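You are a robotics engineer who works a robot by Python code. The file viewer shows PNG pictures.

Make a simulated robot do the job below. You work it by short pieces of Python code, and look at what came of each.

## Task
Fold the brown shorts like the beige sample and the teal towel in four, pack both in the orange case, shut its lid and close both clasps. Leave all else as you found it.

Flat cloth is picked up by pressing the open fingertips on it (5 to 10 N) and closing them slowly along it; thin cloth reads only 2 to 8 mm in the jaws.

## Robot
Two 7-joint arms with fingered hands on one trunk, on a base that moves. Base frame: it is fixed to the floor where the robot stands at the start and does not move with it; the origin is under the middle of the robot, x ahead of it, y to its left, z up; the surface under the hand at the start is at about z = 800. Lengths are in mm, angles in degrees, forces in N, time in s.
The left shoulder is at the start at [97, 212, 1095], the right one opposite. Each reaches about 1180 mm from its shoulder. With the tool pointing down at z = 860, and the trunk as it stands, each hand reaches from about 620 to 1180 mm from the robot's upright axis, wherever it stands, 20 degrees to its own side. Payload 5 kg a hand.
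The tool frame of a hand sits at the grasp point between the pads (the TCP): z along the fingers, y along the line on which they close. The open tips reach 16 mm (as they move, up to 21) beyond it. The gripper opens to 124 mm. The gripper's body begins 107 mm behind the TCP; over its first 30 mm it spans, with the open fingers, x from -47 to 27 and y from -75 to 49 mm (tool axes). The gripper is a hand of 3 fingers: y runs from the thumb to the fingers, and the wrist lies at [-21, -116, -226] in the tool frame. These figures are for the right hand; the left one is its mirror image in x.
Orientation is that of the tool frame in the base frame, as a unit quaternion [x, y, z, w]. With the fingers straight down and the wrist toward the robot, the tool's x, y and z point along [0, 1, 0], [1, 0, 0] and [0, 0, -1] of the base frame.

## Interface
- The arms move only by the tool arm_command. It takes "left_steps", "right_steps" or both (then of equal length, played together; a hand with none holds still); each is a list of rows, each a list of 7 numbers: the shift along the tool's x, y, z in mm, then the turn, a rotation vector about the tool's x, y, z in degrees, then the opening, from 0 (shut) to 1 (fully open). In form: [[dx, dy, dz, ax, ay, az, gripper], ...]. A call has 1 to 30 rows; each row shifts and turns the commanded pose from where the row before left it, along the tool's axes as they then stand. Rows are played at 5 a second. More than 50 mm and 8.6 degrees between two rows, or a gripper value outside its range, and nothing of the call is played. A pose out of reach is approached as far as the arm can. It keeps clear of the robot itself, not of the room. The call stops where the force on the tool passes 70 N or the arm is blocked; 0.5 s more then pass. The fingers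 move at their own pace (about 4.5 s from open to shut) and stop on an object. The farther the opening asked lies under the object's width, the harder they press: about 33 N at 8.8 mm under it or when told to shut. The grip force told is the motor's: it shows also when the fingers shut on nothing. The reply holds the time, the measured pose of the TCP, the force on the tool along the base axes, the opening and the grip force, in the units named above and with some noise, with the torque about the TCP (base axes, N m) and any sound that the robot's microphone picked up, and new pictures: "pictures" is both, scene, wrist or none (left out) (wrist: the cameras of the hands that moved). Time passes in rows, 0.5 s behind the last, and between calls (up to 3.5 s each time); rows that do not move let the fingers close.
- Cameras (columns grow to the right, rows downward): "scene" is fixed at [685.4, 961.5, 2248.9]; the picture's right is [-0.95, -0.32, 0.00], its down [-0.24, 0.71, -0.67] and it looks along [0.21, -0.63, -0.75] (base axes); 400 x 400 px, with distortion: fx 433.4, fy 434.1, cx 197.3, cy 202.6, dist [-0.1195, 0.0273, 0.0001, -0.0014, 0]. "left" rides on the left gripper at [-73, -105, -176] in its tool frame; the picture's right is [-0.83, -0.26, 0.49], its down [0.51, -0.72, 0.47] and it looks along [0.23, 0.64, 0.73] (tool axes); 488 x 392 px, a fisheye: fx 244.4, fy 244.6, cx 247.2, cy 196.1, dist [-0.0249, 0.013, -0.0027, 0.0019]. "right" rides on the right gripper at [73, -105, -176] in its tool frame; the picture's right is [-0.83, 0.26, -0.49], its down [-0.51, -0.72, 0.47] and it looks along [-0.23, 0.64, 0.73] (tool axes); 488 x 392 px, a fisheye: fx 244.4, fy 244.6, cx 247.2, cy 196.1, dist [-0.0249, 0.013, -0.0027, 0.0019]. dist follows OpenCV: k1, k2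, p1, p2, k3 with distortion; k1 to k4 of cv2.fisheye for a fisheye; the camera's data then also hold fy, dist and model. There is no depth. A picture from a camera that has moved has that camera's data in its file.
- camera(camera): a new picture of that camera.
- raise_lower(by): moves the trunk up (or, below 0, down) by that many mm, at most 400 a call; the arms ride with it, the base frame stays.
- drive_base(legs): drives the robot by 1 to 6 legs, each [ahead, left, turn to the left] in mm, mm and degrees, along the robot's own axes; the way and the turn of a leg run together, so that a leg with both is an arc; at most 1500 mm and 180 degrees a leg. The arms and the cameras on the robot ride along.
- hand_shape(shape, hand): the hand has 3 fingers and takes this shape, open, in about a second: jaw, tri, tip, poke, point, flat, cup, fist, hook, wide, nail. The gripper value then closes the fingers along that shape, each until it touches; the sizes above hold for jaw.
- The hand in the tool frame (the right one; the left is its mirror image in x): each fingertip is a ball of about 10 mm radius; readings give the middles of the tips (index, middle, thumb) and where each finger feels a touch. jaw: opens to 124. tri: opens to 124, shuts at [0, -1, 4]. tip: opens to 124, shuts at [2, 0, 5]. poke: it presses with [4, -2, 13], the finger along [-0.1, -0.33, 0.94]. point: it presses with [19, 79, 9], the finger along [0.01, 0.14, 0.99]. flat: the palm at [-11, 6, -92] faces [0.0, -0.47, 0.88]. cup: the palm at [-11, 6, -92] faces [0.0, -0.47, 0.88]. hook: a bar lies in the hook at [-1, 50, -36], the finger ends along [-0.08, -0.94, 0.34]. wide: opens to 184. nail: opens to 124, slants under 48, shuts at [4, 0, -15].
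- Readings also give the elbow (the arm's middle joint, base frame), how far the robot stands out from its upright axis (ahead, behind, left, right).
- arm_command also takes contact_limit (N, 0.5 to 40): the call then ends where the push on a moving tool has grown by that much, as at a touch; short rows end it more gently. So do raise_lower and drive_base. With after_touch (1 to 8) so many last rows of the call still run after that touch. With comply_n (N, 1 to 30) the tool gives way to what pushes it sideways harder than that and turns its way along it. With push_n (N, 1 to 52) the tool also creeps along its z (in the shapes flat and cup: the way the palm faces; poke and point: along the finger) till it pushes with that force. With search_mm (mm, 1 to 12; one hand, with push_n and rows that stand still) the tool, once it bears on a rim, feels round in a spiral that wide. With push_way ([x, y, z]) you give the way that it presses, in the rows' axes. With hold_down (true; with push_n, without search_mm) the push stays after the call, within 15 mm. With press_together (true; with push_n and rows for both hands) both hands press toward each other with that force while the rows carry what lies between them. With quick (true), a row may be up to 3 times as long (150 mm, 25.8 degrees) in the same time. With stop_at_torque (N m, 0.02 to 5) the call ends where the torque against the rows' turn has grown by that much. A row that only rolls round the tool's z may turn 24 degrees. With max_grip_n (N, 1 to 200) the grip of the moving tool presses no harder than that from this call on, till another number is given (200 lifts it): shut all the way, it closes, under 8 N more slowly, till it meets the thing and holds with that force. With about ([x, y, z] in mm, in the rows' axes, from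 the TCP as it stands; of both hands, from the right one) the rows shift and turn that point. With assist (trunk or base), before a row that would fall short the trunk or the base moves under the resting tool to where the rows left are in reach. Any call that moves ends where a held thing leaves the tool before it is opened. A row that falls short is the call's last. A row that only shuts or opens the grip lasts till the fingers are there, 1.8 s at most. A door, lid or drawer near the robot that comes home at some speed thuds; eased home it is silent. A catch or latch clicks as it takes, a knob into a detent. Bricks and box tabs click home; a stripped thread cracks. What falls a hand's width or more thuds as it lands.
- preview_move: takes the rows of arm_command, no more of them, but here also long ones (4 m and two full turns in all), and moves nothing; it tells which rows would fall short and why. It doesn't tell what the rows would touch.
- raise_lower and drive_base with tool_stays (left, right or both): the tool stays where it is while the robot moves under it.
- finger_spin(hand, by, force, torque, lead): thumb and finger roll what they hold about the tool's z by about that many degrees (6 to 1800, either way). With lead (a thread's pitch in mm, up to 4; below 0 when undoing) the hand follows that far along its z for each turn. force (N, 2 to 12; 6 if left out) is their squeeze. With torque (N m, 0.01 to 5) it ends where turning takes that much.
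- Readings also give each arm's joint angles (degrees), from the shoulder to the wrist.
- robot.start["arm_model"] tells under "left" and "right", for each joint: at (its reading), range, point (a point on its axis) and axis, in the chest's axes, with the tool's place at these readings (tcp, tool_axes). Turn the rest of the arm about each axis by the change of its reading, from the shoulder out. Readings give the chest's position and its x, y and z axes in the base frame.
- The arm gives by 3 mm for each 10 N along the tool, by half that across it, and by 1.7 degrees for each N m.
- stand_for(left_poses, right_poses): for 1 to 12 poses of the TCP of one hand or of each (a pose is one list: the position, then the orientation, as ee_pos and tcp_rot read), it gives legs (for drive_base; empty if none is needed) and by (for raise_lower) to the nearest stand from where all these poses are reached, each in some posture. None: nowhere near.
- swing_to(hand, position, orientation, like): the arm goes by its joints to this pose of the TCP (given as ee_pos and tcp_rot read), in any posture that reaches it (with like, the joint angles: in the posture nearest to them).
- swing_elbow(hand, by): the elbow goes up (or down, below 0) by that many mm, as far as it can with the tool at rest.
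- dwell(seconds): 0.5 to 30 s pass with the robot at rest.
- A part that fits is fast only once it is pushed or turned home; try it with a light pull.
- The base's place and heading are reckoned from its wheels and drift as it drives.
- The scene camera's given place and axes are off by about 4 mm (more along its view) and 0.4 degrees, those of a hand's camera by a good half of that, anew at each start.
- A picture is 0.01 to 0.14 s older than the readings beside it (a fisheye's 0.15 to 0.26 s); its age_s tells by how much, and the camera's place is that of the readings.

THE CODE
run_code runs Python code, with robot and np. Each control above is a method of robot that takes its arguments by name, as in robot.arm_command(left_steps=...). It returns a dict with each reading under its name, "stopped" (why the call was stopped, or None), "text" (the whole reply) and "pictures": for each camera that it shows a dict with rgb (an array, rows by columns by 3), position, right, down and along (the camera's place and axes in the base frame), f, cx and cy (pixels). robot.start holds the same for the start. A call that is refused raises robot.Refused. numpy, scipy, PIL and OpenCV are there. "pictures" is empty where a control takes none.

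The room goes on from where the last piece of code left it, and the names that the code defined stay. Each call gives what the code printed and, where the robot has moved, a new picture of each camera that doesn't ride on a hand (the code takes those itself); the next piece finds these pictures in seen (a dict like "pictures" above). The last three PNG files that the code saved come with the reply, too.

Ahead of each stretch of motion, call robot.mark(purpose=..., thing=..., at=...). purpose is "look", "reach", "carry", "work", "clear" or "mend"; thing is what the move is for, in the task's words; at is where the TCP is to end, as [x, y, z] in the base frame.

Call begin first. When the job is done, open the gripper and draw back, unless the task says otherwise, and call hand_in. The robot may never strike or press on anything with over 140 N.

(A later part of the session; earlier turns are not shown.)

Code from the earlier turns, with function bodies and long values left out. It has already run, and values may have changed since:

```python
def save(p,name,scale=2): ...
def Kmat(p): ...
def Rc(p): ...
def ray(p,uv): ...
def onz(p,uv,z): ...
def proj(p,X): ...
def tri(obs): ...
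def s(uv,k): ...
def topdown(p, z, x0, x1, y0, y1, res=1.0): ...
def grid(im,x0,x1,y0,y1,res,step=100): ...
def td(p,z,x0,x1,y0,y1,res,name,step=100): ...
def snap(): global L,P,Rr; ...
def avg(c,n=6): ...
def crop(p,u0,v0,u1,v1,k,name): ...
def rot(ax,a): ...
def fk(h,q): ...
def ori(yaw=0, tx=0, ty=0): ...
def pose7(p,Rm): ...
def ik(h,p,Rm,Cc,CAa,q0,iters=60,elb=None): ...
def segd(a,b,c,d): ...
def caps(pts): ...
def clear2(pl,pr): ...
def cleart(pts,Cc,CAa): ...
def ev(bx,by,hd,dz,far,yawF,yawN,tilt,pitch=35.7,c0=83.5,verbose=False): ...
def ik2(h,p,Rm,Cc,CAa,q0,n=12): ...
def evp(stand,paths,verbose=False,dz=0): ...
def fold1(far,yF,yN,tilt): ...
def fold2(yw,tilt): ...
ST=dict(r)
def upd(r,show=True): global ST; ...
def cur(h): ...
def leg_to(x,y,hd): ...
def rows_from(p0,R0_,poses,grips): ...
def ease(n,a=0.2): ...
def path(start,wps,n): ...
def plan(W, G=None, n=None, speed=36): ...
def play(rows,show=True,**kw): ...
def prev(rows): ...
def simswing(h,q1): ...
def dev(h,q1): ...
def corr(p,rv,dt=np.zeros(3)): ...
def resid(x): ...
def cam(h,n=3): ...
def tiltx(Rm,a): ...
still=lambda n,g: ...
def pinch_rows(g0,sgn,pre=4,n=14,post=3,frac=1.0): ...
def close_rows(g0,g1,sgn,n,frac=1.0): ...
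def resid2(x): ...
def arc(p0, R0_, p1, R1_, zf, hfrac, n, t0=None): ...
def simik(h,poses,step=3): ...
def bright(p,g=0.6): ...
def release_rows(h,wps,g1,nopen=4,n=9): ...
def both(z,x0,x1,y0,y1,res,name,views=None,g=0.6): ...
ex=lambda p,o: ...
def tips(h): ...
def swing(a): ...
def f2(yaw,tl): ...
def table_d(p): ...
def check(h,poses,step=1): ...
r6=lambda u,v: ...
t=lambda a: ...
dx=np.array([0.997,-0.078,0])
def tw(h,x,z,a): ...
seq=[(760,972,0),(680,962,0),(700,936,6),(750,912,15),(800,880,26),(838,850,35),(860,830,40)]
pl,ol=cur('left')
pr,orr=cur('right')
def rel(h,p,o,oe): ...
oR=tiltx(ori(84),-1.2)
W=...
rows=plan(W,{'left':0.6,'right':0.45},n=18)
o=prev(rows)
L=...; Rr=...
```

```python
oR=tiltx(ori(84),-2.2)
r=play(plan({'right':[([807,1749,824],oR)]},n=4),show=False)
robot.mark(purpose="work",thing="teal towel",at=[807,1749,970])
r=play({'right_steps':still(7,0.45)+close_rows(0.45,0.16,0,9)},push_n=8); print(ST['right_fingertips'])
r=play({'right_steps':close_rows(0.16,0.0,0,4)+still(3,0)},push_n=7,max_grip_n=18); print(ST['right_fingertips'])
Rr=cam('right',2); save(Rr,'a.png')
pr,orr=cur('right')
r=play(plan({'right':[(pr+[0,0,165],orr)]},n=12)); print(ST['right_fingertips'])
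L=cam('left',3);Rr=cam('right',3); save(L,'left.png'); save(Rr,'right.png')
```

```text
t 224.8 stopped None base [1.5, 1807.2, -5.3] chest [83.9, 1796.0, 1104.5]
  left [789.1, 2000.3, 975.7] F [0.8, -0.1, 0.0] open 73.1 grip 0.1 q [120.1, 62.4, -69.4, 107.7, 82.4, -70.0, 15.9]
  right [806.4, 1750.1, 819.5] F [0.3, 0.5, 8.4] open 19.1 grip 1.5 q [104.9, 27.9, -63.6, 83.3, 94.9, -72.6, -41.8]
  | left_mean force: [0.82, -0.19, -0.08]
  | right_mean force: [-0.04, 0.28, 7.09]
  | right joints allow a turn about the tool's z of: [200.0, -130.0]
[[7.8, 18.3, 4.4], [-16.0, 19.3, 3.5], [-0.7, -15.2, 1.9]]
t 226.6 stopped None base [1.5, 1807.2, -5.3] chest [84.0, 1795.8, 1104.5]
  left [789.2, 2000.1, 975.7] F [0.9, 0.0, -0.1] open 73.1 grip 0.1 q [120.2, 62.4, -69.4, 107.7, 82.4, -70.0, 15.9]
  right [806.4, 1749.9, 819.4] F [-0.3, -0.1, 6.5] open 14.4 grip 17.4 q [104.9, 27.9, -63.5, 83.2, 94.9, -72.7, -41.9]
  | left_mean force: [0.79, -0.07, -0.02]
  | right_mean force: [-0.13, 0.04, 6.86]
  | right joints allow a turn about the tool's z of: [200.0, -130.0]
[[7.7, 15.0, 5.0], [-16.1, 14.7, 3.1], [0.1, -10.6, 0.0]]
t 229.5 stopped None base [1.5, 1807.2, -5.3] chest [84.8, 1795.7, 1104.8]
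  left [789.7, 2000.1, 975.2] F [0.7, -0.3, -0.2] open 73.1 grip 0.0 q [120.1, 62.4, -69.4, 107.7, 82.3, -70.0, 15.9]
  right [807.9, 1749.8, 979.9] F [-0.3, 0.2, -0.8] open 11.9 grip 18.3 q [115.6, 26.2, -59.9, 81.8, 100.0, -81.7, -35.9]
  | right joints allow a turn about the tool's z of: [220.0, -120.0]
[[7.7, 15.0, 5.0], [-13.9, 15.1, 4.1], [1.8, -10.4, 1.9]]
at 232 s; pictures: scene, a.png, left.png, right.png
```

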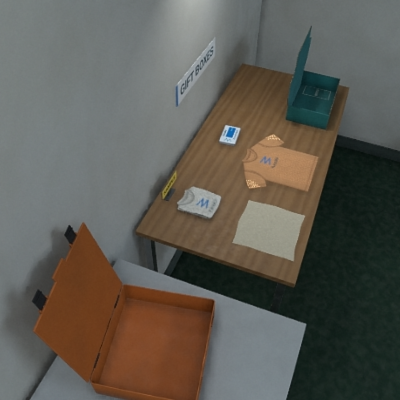

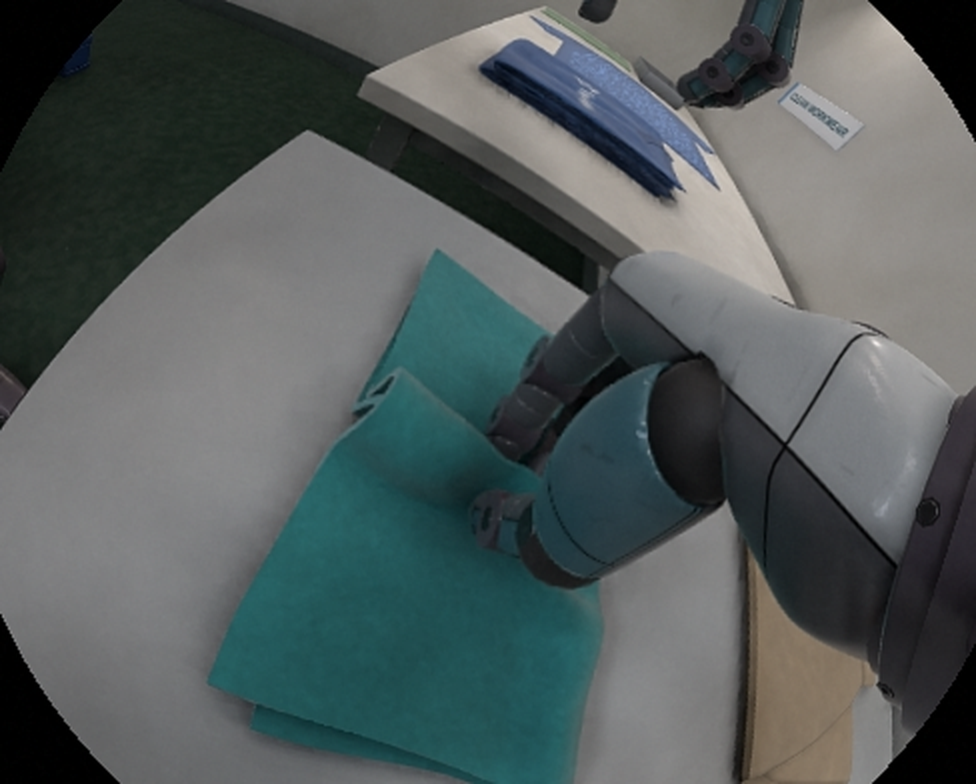

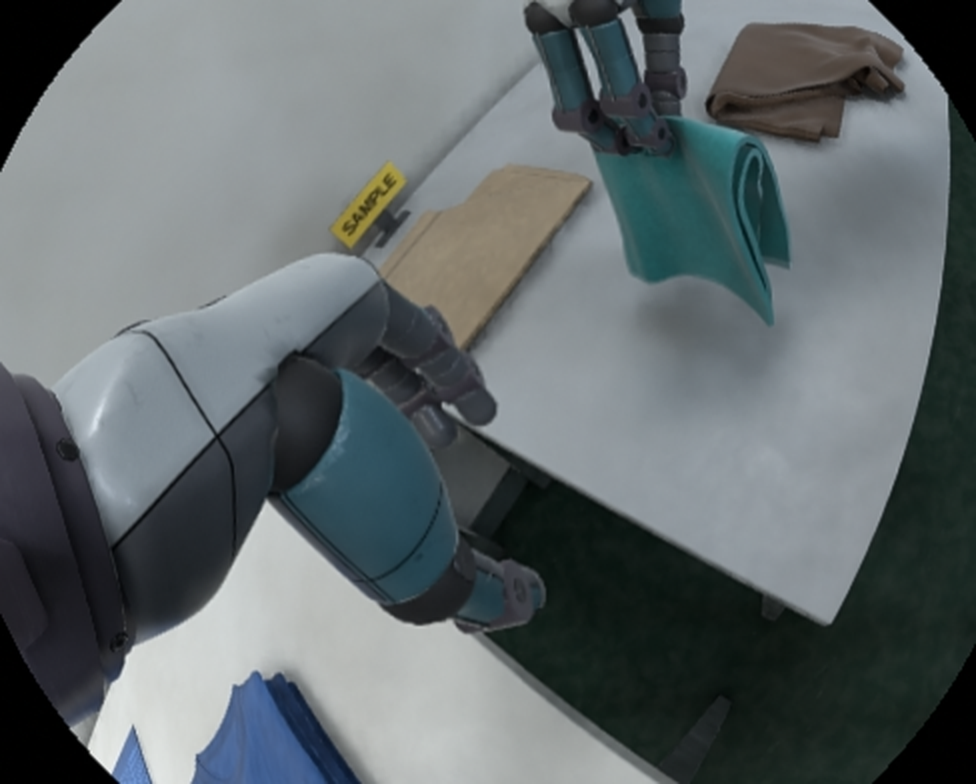

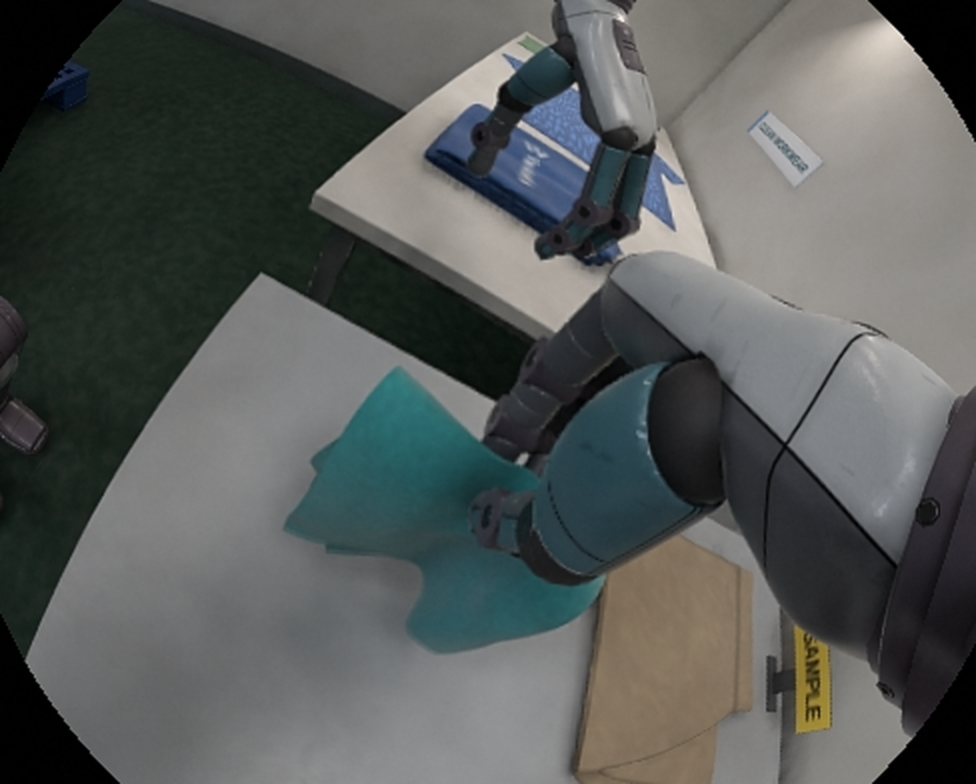

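```python
robot.mark(purpose="carry",thing="teal towel",at=[860,880,832])
W={'right':[([780,1640,1030],ori(60)),([680,1370,1030],ori(5))]}
rows=plan(W,speed=32); o=prev(rows)
if 'every row is in reach' in o['text']:
    r=play(rows)
    r=upd(robot.drive_base(legs=[leg_to(70,1335,0)])); print(ST['left_elbow'],ST['right_elbow'])
    L=cam('left',4);Rr=cam('right',4); save(bright(L,0.8),'left.png'); save(bright(Rr,0.8),'right.png'); both(806,560,1300,500,1600,1.5,'td.png',g=0.8)
```

```text
15 rows; every row is in reach
right fingertips at the last pose, as now bent (base frame): [[693.0, 1379.0, 1027.0], [695.0, 1357.0, 1027.0], [669.0, 1370.0, 1029.0]]
t 235.6 stopped None base [1.5, 1807.2, -5.3] chest [84.9, 1795.6, 1104.3]
  left [789.7, 2000.1, 975.2] F [0.4, -0.3, -0.1] open 73.1 grip 0.0 q [120.2, 62.5, -69.3, 107.7, 82.4, -70.0, 15.9]
  right [678.3, 1369.4, 1030.1] F [-0.1, -0.3, -0.9] open 9.7 grip 17.8 q [115.3, 71.3, -56.2, 113.2, 77.8, -81.5, 29.7]
  | right joints allow a turn about the tool's z of: [150.0, -190.0]
t 240.6 stopped None base [73.4, 1329.8, 0.4] chest [156.0, 1327.7, 1104.3]
  left [837.5, 1600.0, 975.1] F [0.4, -0.1, 0.1] open 73.1 grip 0.1 q [120.2, 62.4, -69.4, 107.7, 82.4, -70.0, 15.9]
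  right [788.5, 962.2, 1030.9] F [0.0, 0.9, -0.2] open 9.7 grip 18.2 q [115.2, 71.4, -56.1, 113.3, 77.7, -81.2, 29.7]
[420.1, 1949.1, 1080.0] [357.0, 672.0, 1078.9]
at 243 s; pictures: scene, left.png, right.png, td.png
```

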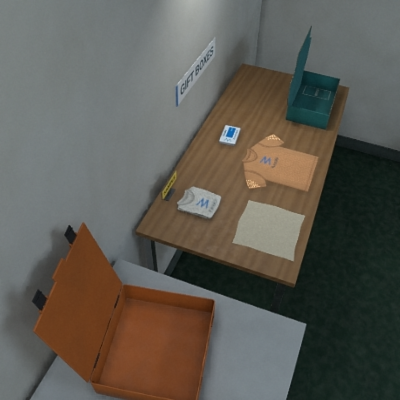

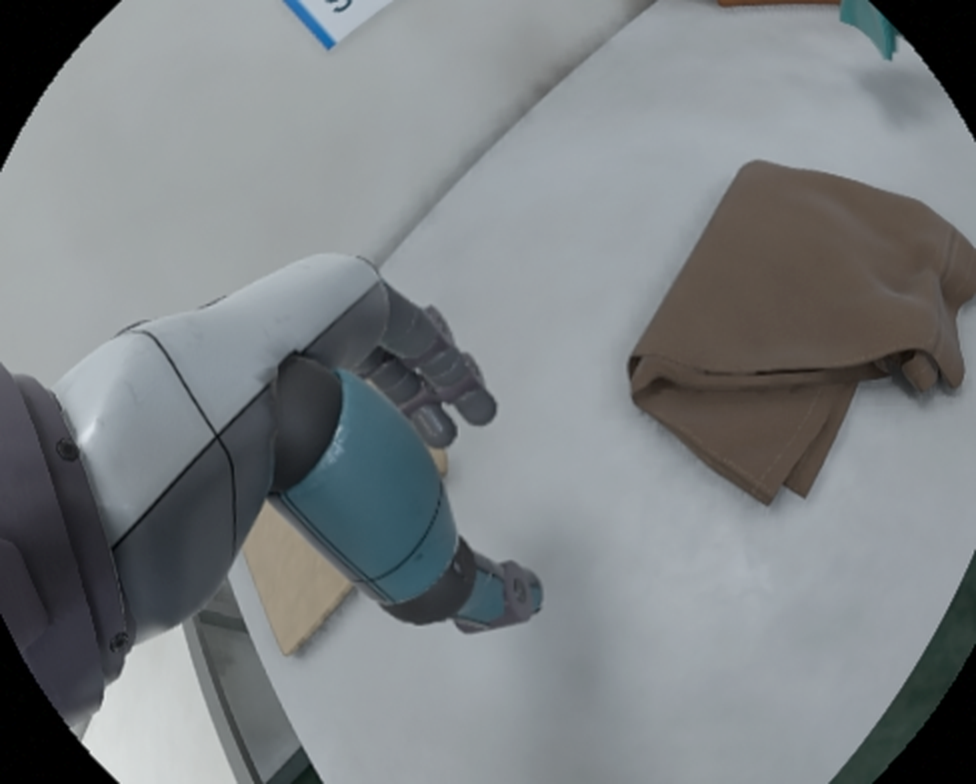

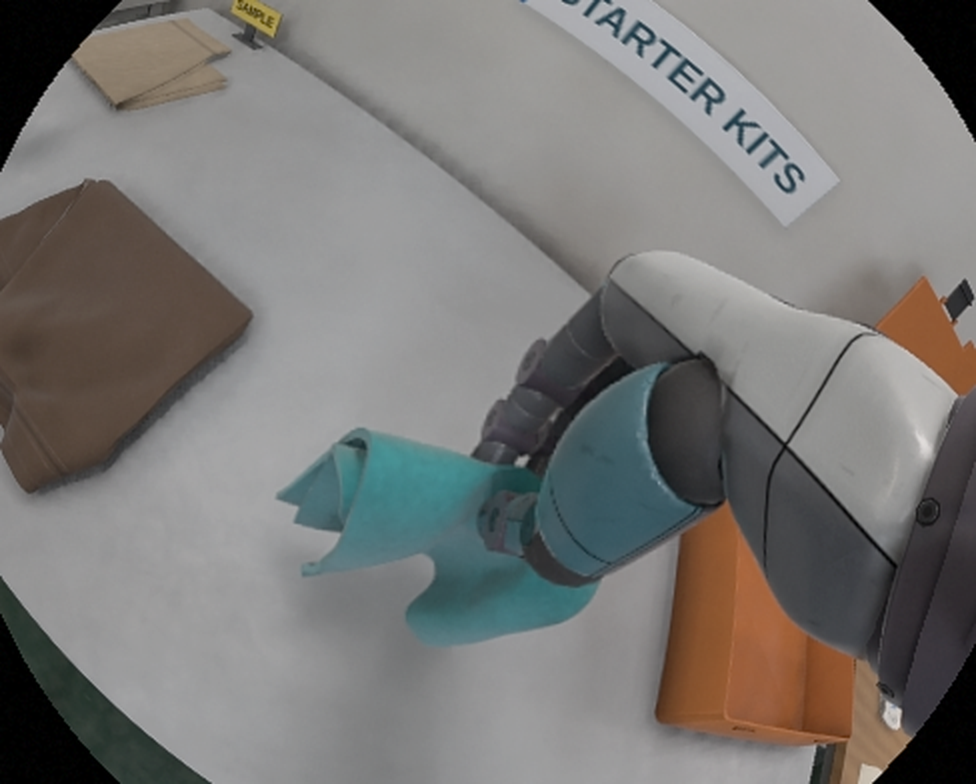

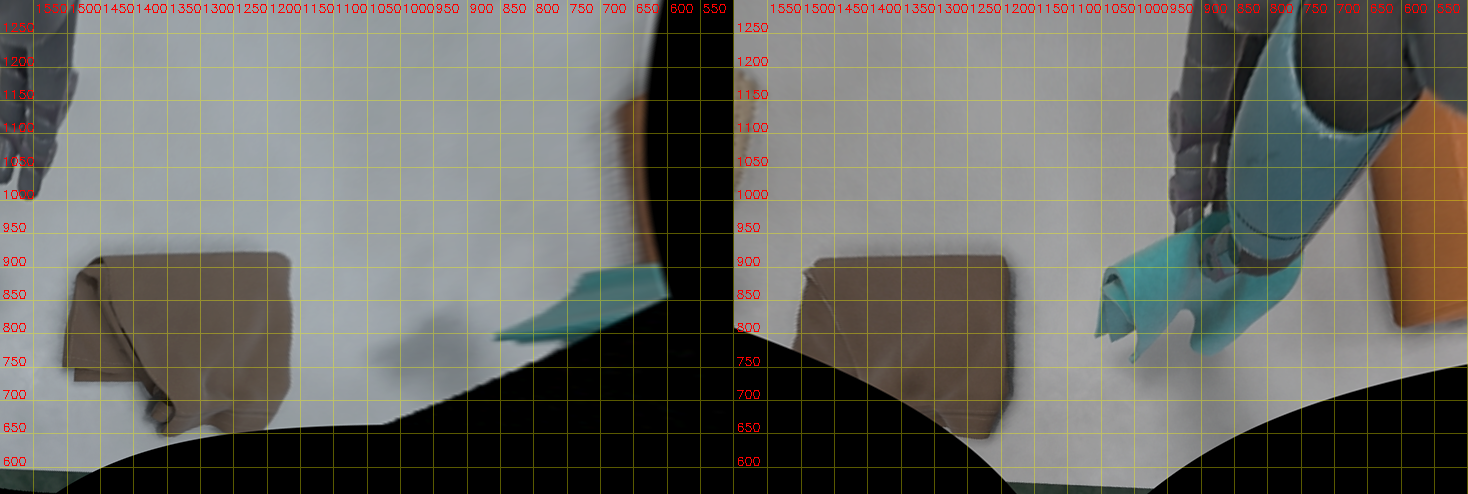

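```python
crop(bright(Rr,0.8),120,190,320,340,5,'a.png')
t=lambda a:tiltx(ori(2,0,a),-2.2)
W={'right':[([720,890,995],t(0)),([700,860,955],t(0)),([735,860,925],t(8)),([785,860,897],t(18)),([835,860,868],t(28)),([872,860,846],t(36)),([892,860,834],t(40))]}
rows=plan(W,n=24); o=prev(rows); check('right',path(cur('right'),W['right'],24)[0],5)
if 'every row is in reach' in o['text']:
    r=play(rows)
    Rr=cam('right',4); save(bright(Rr,0.8),'right.png'); both(806,620,1020,680,1080,0.6,'td.png',views=[Rr],g=0.8)
```

```text
24 rows; every row is in reach
right fingertips at the last pose, as now bent (base frame): [[899.0, 869.0, 824.0], [901.0, 844.0, 822.0], [883.0, 856.0, 838.0]]
right (ik err, forearm axis to table, camera to table) [(0, 371, 389), (0, 370, 329), (0, 305, 299), (0, 249, 262), (0, 236, 239)]
t 248.2 stopped None base [73.4, 1329.6, 0.4] chest [156.2, 1326.6, 1102.2]
  left [837.3, 1599.1, 975.2] F [0.6, -0.5, -0.3] open 73.1 grip 0.1 q [120.4, 62.4, -69.2, 107.7, 82.4, -70.2, 15.9]
  right [892.6, 860.2, 834.1] F [-0.2, 0.5, 0.2] open 8.6 grip 18.1 q [113.1, 49.7, -67.2, 64.5, 78.5, -98.4, 11.3]
  | right joints allow a turn about the tool's z of: [110.0, -60.0]
at 248 s; pictures: scene, a.png, right.png, td.png
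```

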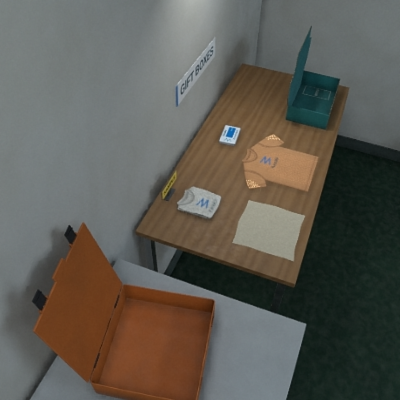

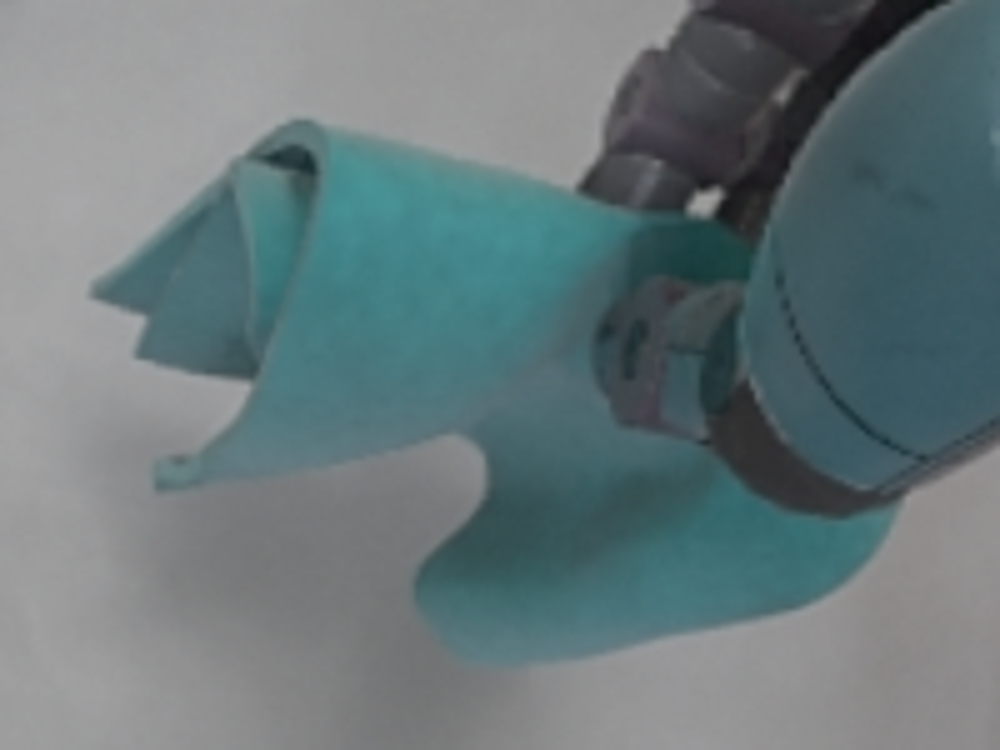

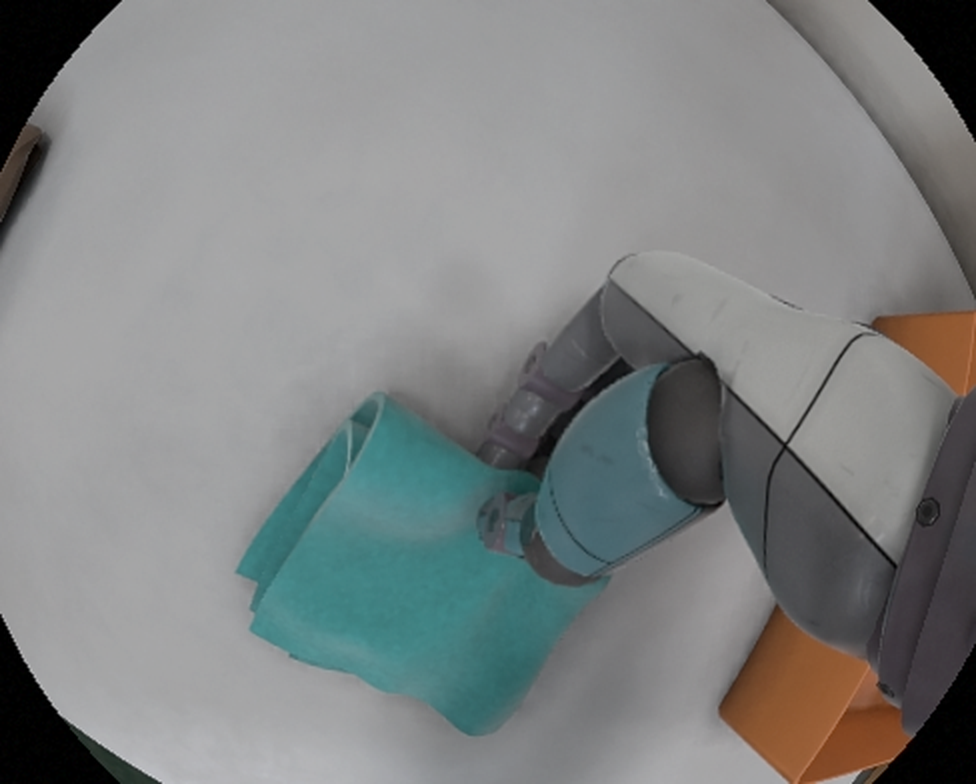

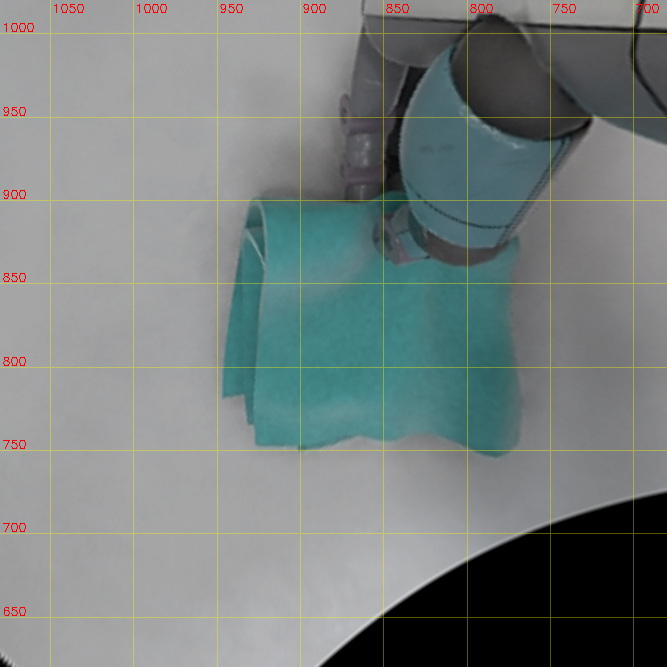

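```python
robot.mark(purpose="clear",thing="teal towel",at=[920,860,905])
pr,orr=cur('right')
r=play({'right_steps':rel('right',pr,orr,ori(2,0,15))},max_grip_n=200)
Rr=cam('right',5); save(bright(Rr,0.8),'right.png'); both(808,620,1020,680,1080,0.6,'td.png',views=[Rr],g=0.8)
```

```text
t 251.0 stopped None base [73.4, 1329.6, 0.4] chest [156.1, 1326.8, 1104.1]
  left [837.3, 1599.2, 975.2] F [0.3, -0.4, 0.0] open 73.1 grip 0.0 q [120.2, 62.5, -69.3, 107.7, 82.4, -70.1, 15.9]
  right [921.6, 860.2, 904.1] F [-0.1, -0.2, 0.4] open 40.3 grip 0.1 q [112.7, 57.9, -62.2, 79.8, 74.0, -83.6, 16.5]
  | right joints allow a turn about the tool's z of: [130.0, -90.0]
at 251 s; pictures: scene, right.png, td.png
```

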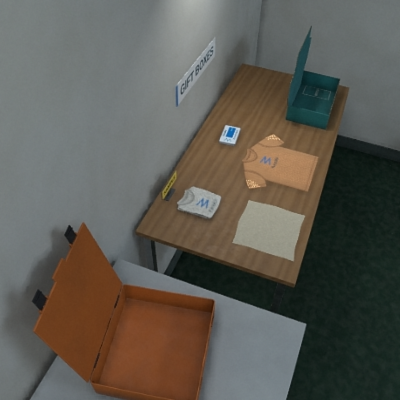

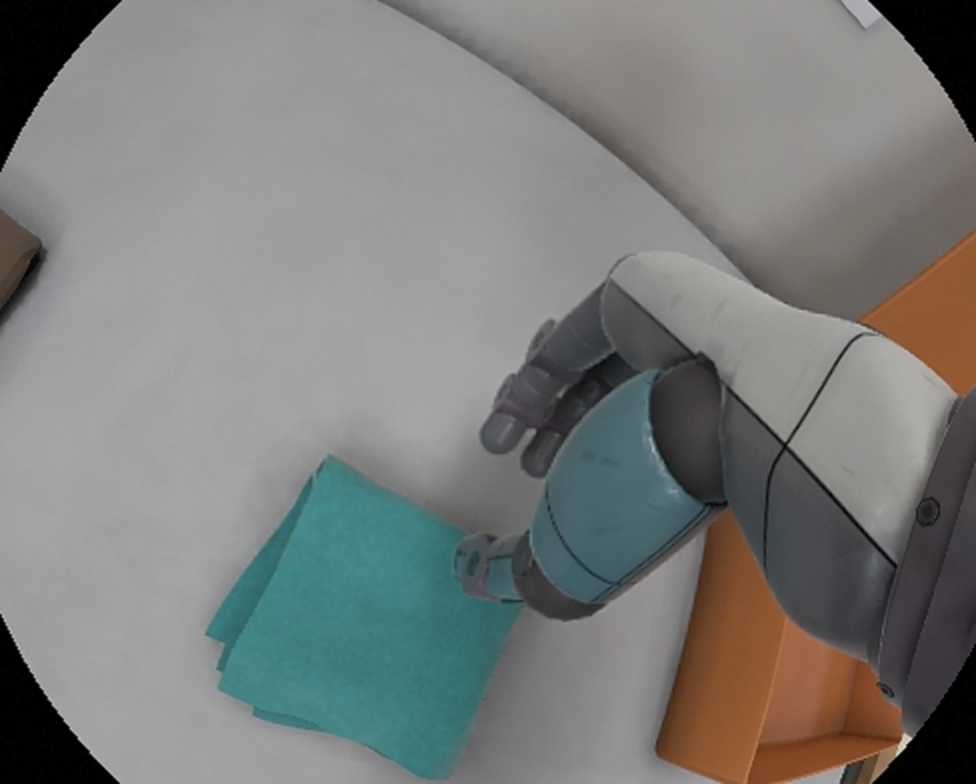

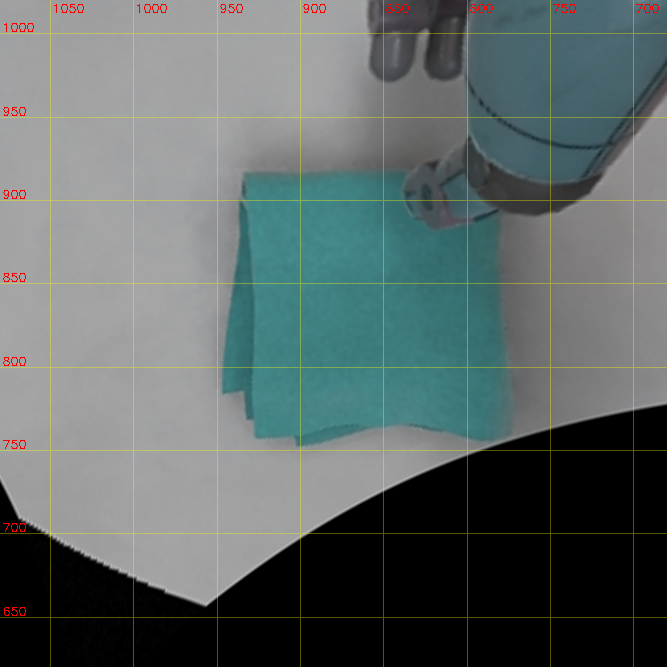

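```python
robot.mark(purpose="reach",thing="brown shorts",at=[886,1222,826])
oL=tiltx(ori(-9),2.0); oR=tiltx(ori(11),2.0)
W={'left':[([870,1470,925],ori(-18)),([880,1420,868],oL)],'right':[([900,1100,915],ori(8,0,5)),([886,1222,868],oR)]}
rows=plan(W,{'left':0.6,'right':0.6},n=16); o=prev(rows); check('left',path(cur('left'),W['left'],16)[0],5);check('right',path(cur('right'),W['right'],16)[0],5)
if 'every row is in reach' in o['text']:
    r=play(rows); print(tips('left'),tips('right'))
    L=cam('left',4);Rr=cam('right',4); save(bright(L),'left.png'); save(bright(Rr),'right.png'); both(815,600,1000,1130,1550,0.6,'td.png')
```

```text
16 rows; every row is in reach
left fingertips at the last pose, as now bent (base frame): [[924.0, 1404.0, 861.0], [928.0, 1429.0, 861.0], [832.0, 1428.0, 865.0]]
right fingertips at the last pose, as now bent (base frame): [[915.0, 1236.0, 861.0], [919.0, 1212.0, 861.0], [857.0, 1216.0, 865.0]]
left (ik err, forearm axis to table, camera to table) [(0, 308, 337), (0, 281, 302), (0, 250, 252), (0, 248, 248)]
right (ik err, forearm axis to table, camera to table) [(0, 254, 306), (0, 235, 300), (0, 202, 252), (0, 199, 248)]
t 254.5 stopped None base [73.4, 1329.6, 0.4] chest [155.8, 1326.9, 1104.3]
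  left [879.4, 1420.2, 867.8] F [0.1, 0.1, -0.1] open 73.1 grip 0.0 q [116.4, 41.6, -77.2, 106.1, 56.7, -77.7, 55.0]
  right [887.7, 1221.9, 867.0] F [-0.2, 0.4, 0.0] open 71.6 grip 0.0 q [109.6, 41.7, -68.2, 105.3, 54.5, -80.1, 48.9]
  | left joints allow a turn about the tool's z of: [200.0, -130.0]
  | right joints allow a turn about the tool's z of: [150.0, -200.0]
[[ 922.1 1404.7  861.6]
 [ 928.5 1428.5  860.9]
 [ 832.1 1428.1  865.1]] [[ 931.4 1239.6  859.5]
 [ 935.8 1215.2  860.6]
 [ 841.7 1212.6  865.9]]
at 255 s; pictures: scene, left.png, right.png, td.png
```

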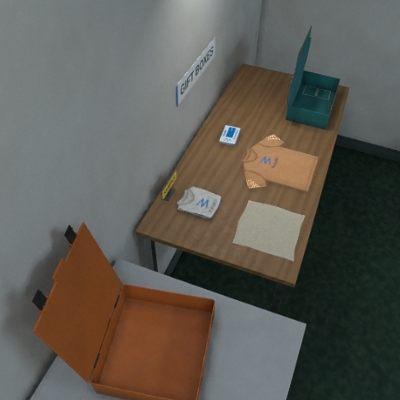

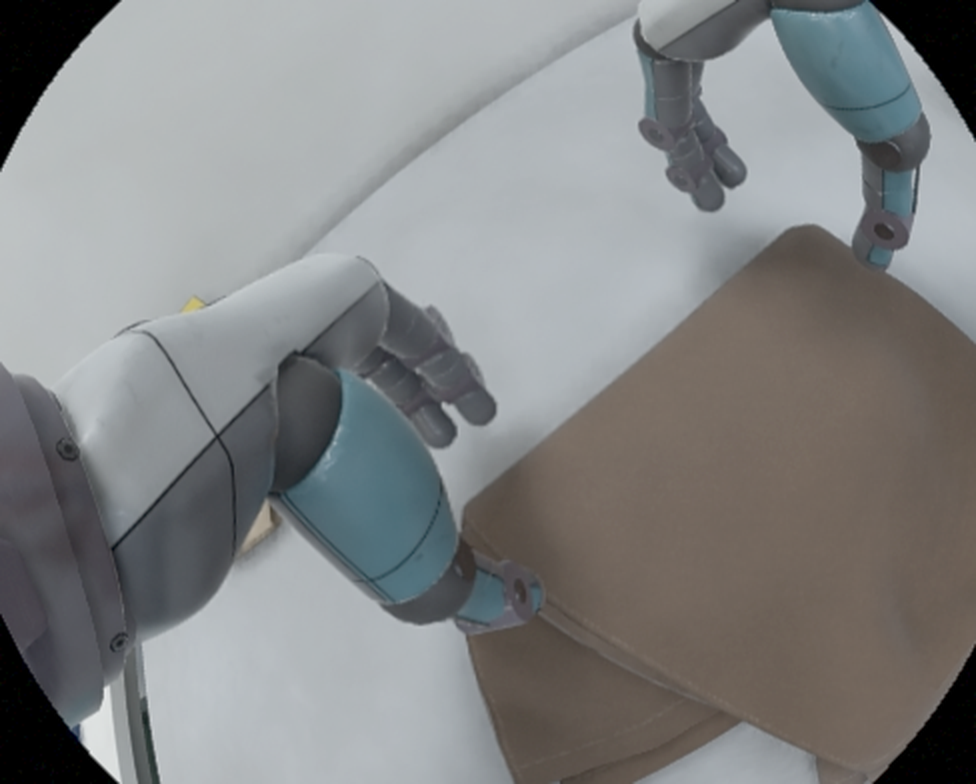

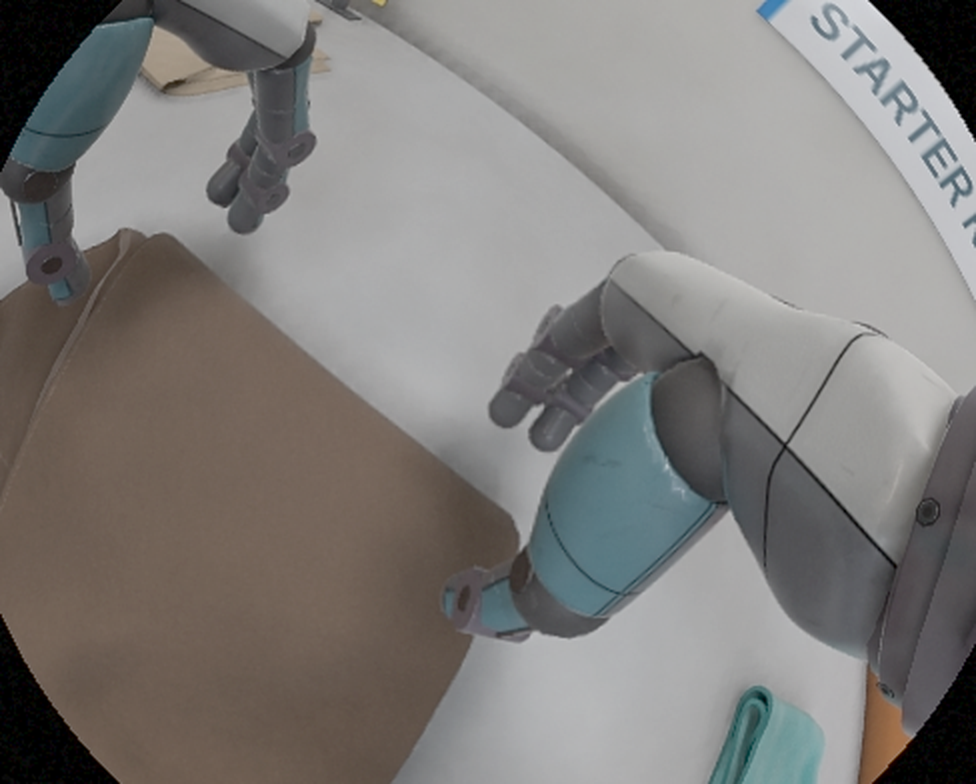

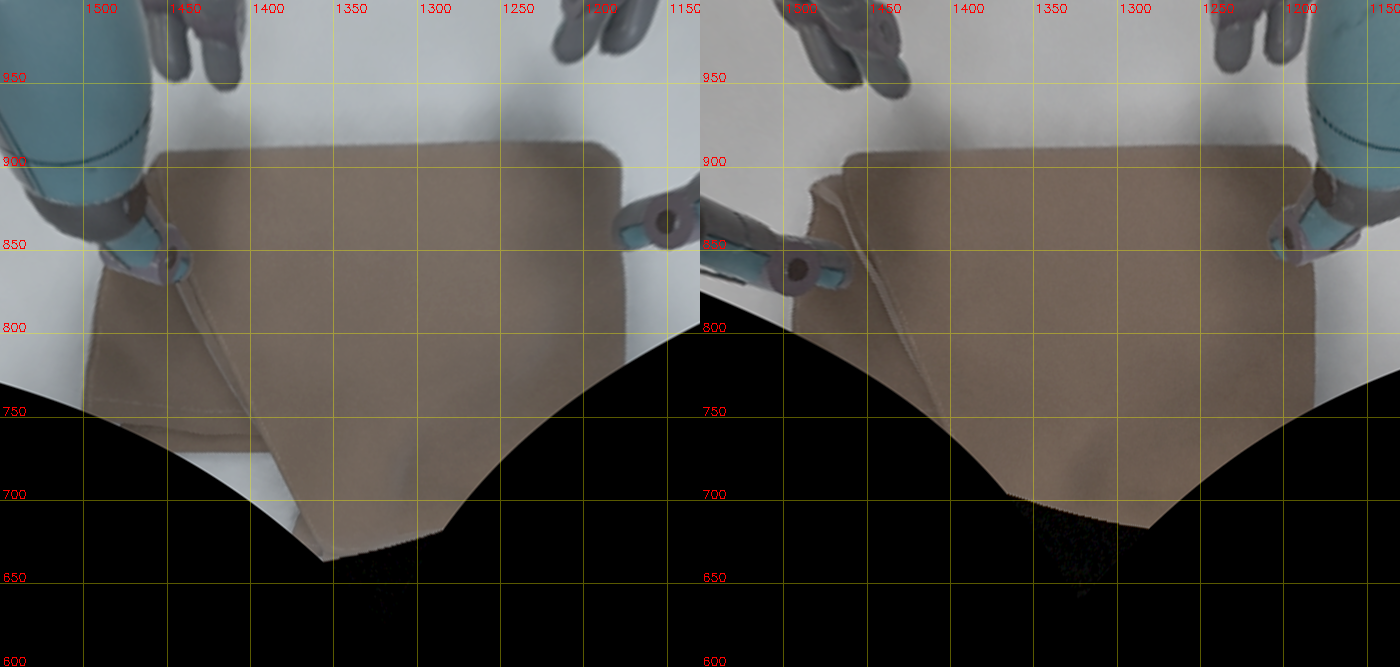

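```python
r=play(plan({'left':[([881,1415,830],oL)],'right':[([882,1219,830],oR)]},n=6),show=False)
robot.mark(purpose="carry",thing="brown shorts",at=[860,1219,1060])
rows=still(7,0.6)+close_rows(0.6,0.27,-1,10)
r=play({'left_steps':rows,'right_steps':rows},push_n=7); print(tips('left'),tips('right'))
L=cam('left',2);Rr=cam('right',2); save(bright(L),'left.png'); save(bright(Rr),'right.png')
```

```text
t 260.1 stopped None base [73.4, 1329.6, 0.4] chest [154.8, 1327.0, 1104.1]
  left [861.5, 1418.2, 818.3] F [3.6, -1.4, 9.1] open 34.6 grip 0.1 q [112.4, 42.6, -78.5, 108.6, 52.2, -75.7, 58.2]
  right [861.4, 1215.7, 817.1] F [1.8, 1.5, 7.7] open 34.6 grip 0.1 q [105.5, 44.2, -69.7, 109.1, 51.4, -77.5, 50.9]
  | left joints allow a turn about the tool's z of: [210.0, -120.0]
  | right joints allow a turn about the tool's z of: [130.0, -210.0]
[[ 886.4 1405.7  812.8]
 [ 889.3 1428.6  812.7]
 [ 833.4 1421.9  815.4]] [[ 885.5 1229.   811.4]
 [ 889.9 1205.9  811.6]
 [ 831.4 1210.   813.9]]
at 262 s; pictures: scene, left.png, right.png
```

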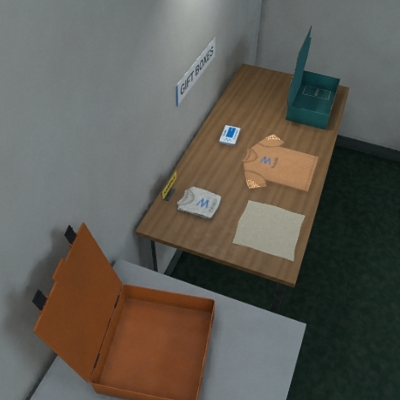

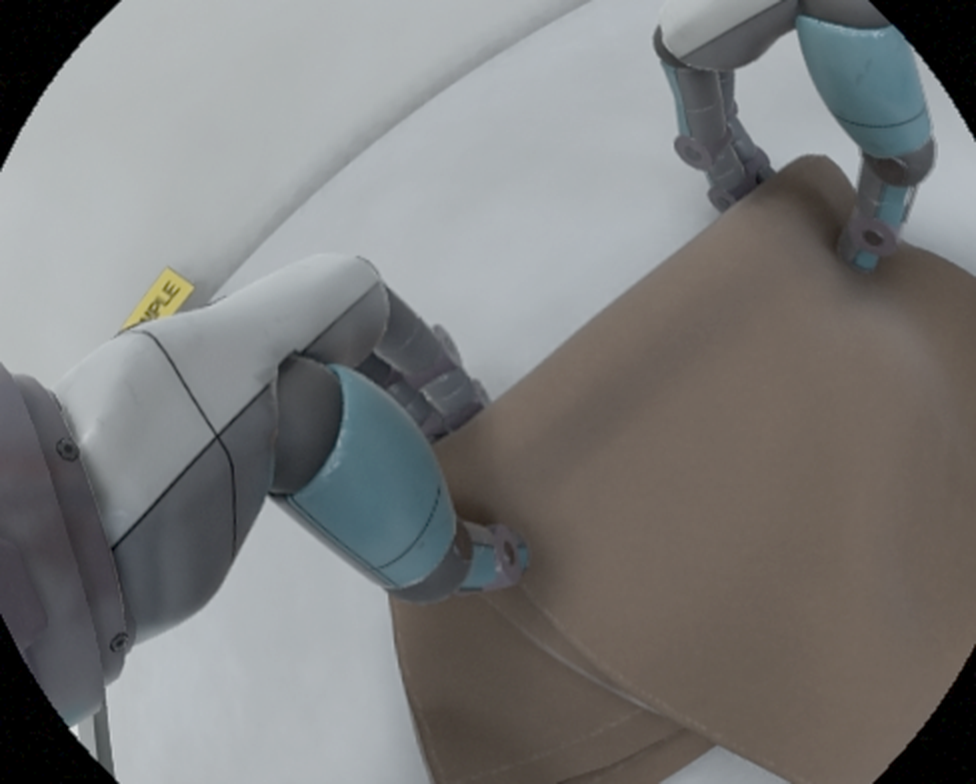

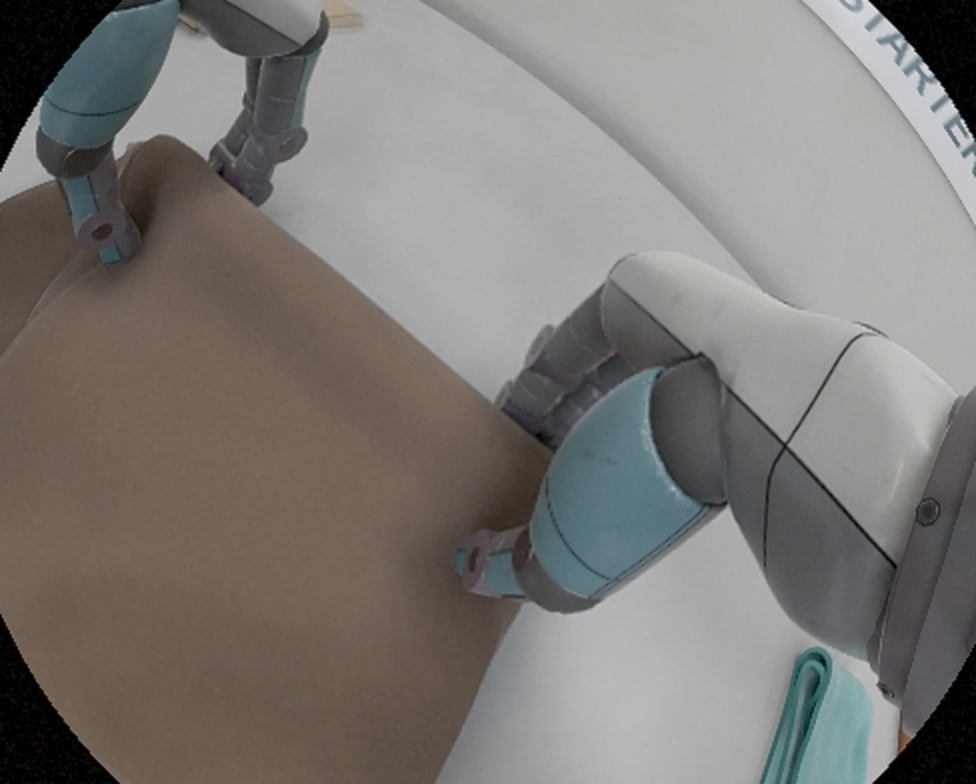

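```python
rows=close_rows(0.27,0.0,-1,8,0.6)+still(3,0)
r=play({'left_steps':rows,'right_steps':rows},push_n=6,max_grip_n=24); print(tips('left'),tips('right'))
L=cam('left',2);save(bright(L),'a.png')
pl,ol=cur('left');pr,orr=cur('right')
r=play(plan({'left':[(pl+[-12,0,80],ol)],'right':[(pr+[-12,0,81],orr)]},n=8))
L=cam('left',2);Rr=cam('right',2); save(bright(L),'left.png'); save(bright(Rr),'right.png')
```

```text
t 264.6 stopped None base [73.4, 1329.6, 0.4] chest [155.0, 1326.8, 1104.0]
  left [851.2, 1418.8, 818.4] F [2.4, -2.5, 6.4] open 12.2 grip 24.3 q [112.0, 43.4, -78.3, 110.5, 51.6, -76.0, 59.1]
  right [851.9, 1213.6, 818.3] F [1.8, 2.8, 7.0] open 10.8 grip 23.9 q [105.0, 45.2, -69.4, 111.0, 50.9, -77.7, 51.7]
  | left_mean force: [2.37, -2.63, 6.38]
  | right_mean force: [1.56, 2.67, 7.01]
  | left joints allow a turn about the tool's z of: [210.0, -120.0]
  | right joints allow a turn about the tool's z of: [120.0, -210.0]
[[ 863.8 1409.   814.3]
 [ 866.9 1432.4  814. ]
 [ 840.8 1418.6  818. ]] [[ 863.7 1225.3  813.1]
 [ 867.5 1201.9  814.3]
 [ 839.5 1213.4  816.4]]
t 266.8 stopped None base [73.4, 1329.6, 0.4] chest [156.0, 1326.6, 1104.6]
  left [838.7, 1419.1, 894.5] F [0.1, -1.6, -0.8] open 10.1 grip 23.7 q [117.0, 43.8, -75.1, 112.7, 57.6, -81.6, 58.4]
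  right [840.2, 1213.9, 895.3] F [-0.2, 2.2, -1.4] open 10.4 grip 23.7 q [110.4, 45.2, -66.6, 113.0, 56.7, -83.8, 51.5]
  | left joints allow a turn about the tool's z of: [210.0, -140.0]
  | right joints allow a turn about the tool's z of: [140.0, -210.0]
at 267 s; pictures: scene, a.png, left.png, right.png
```

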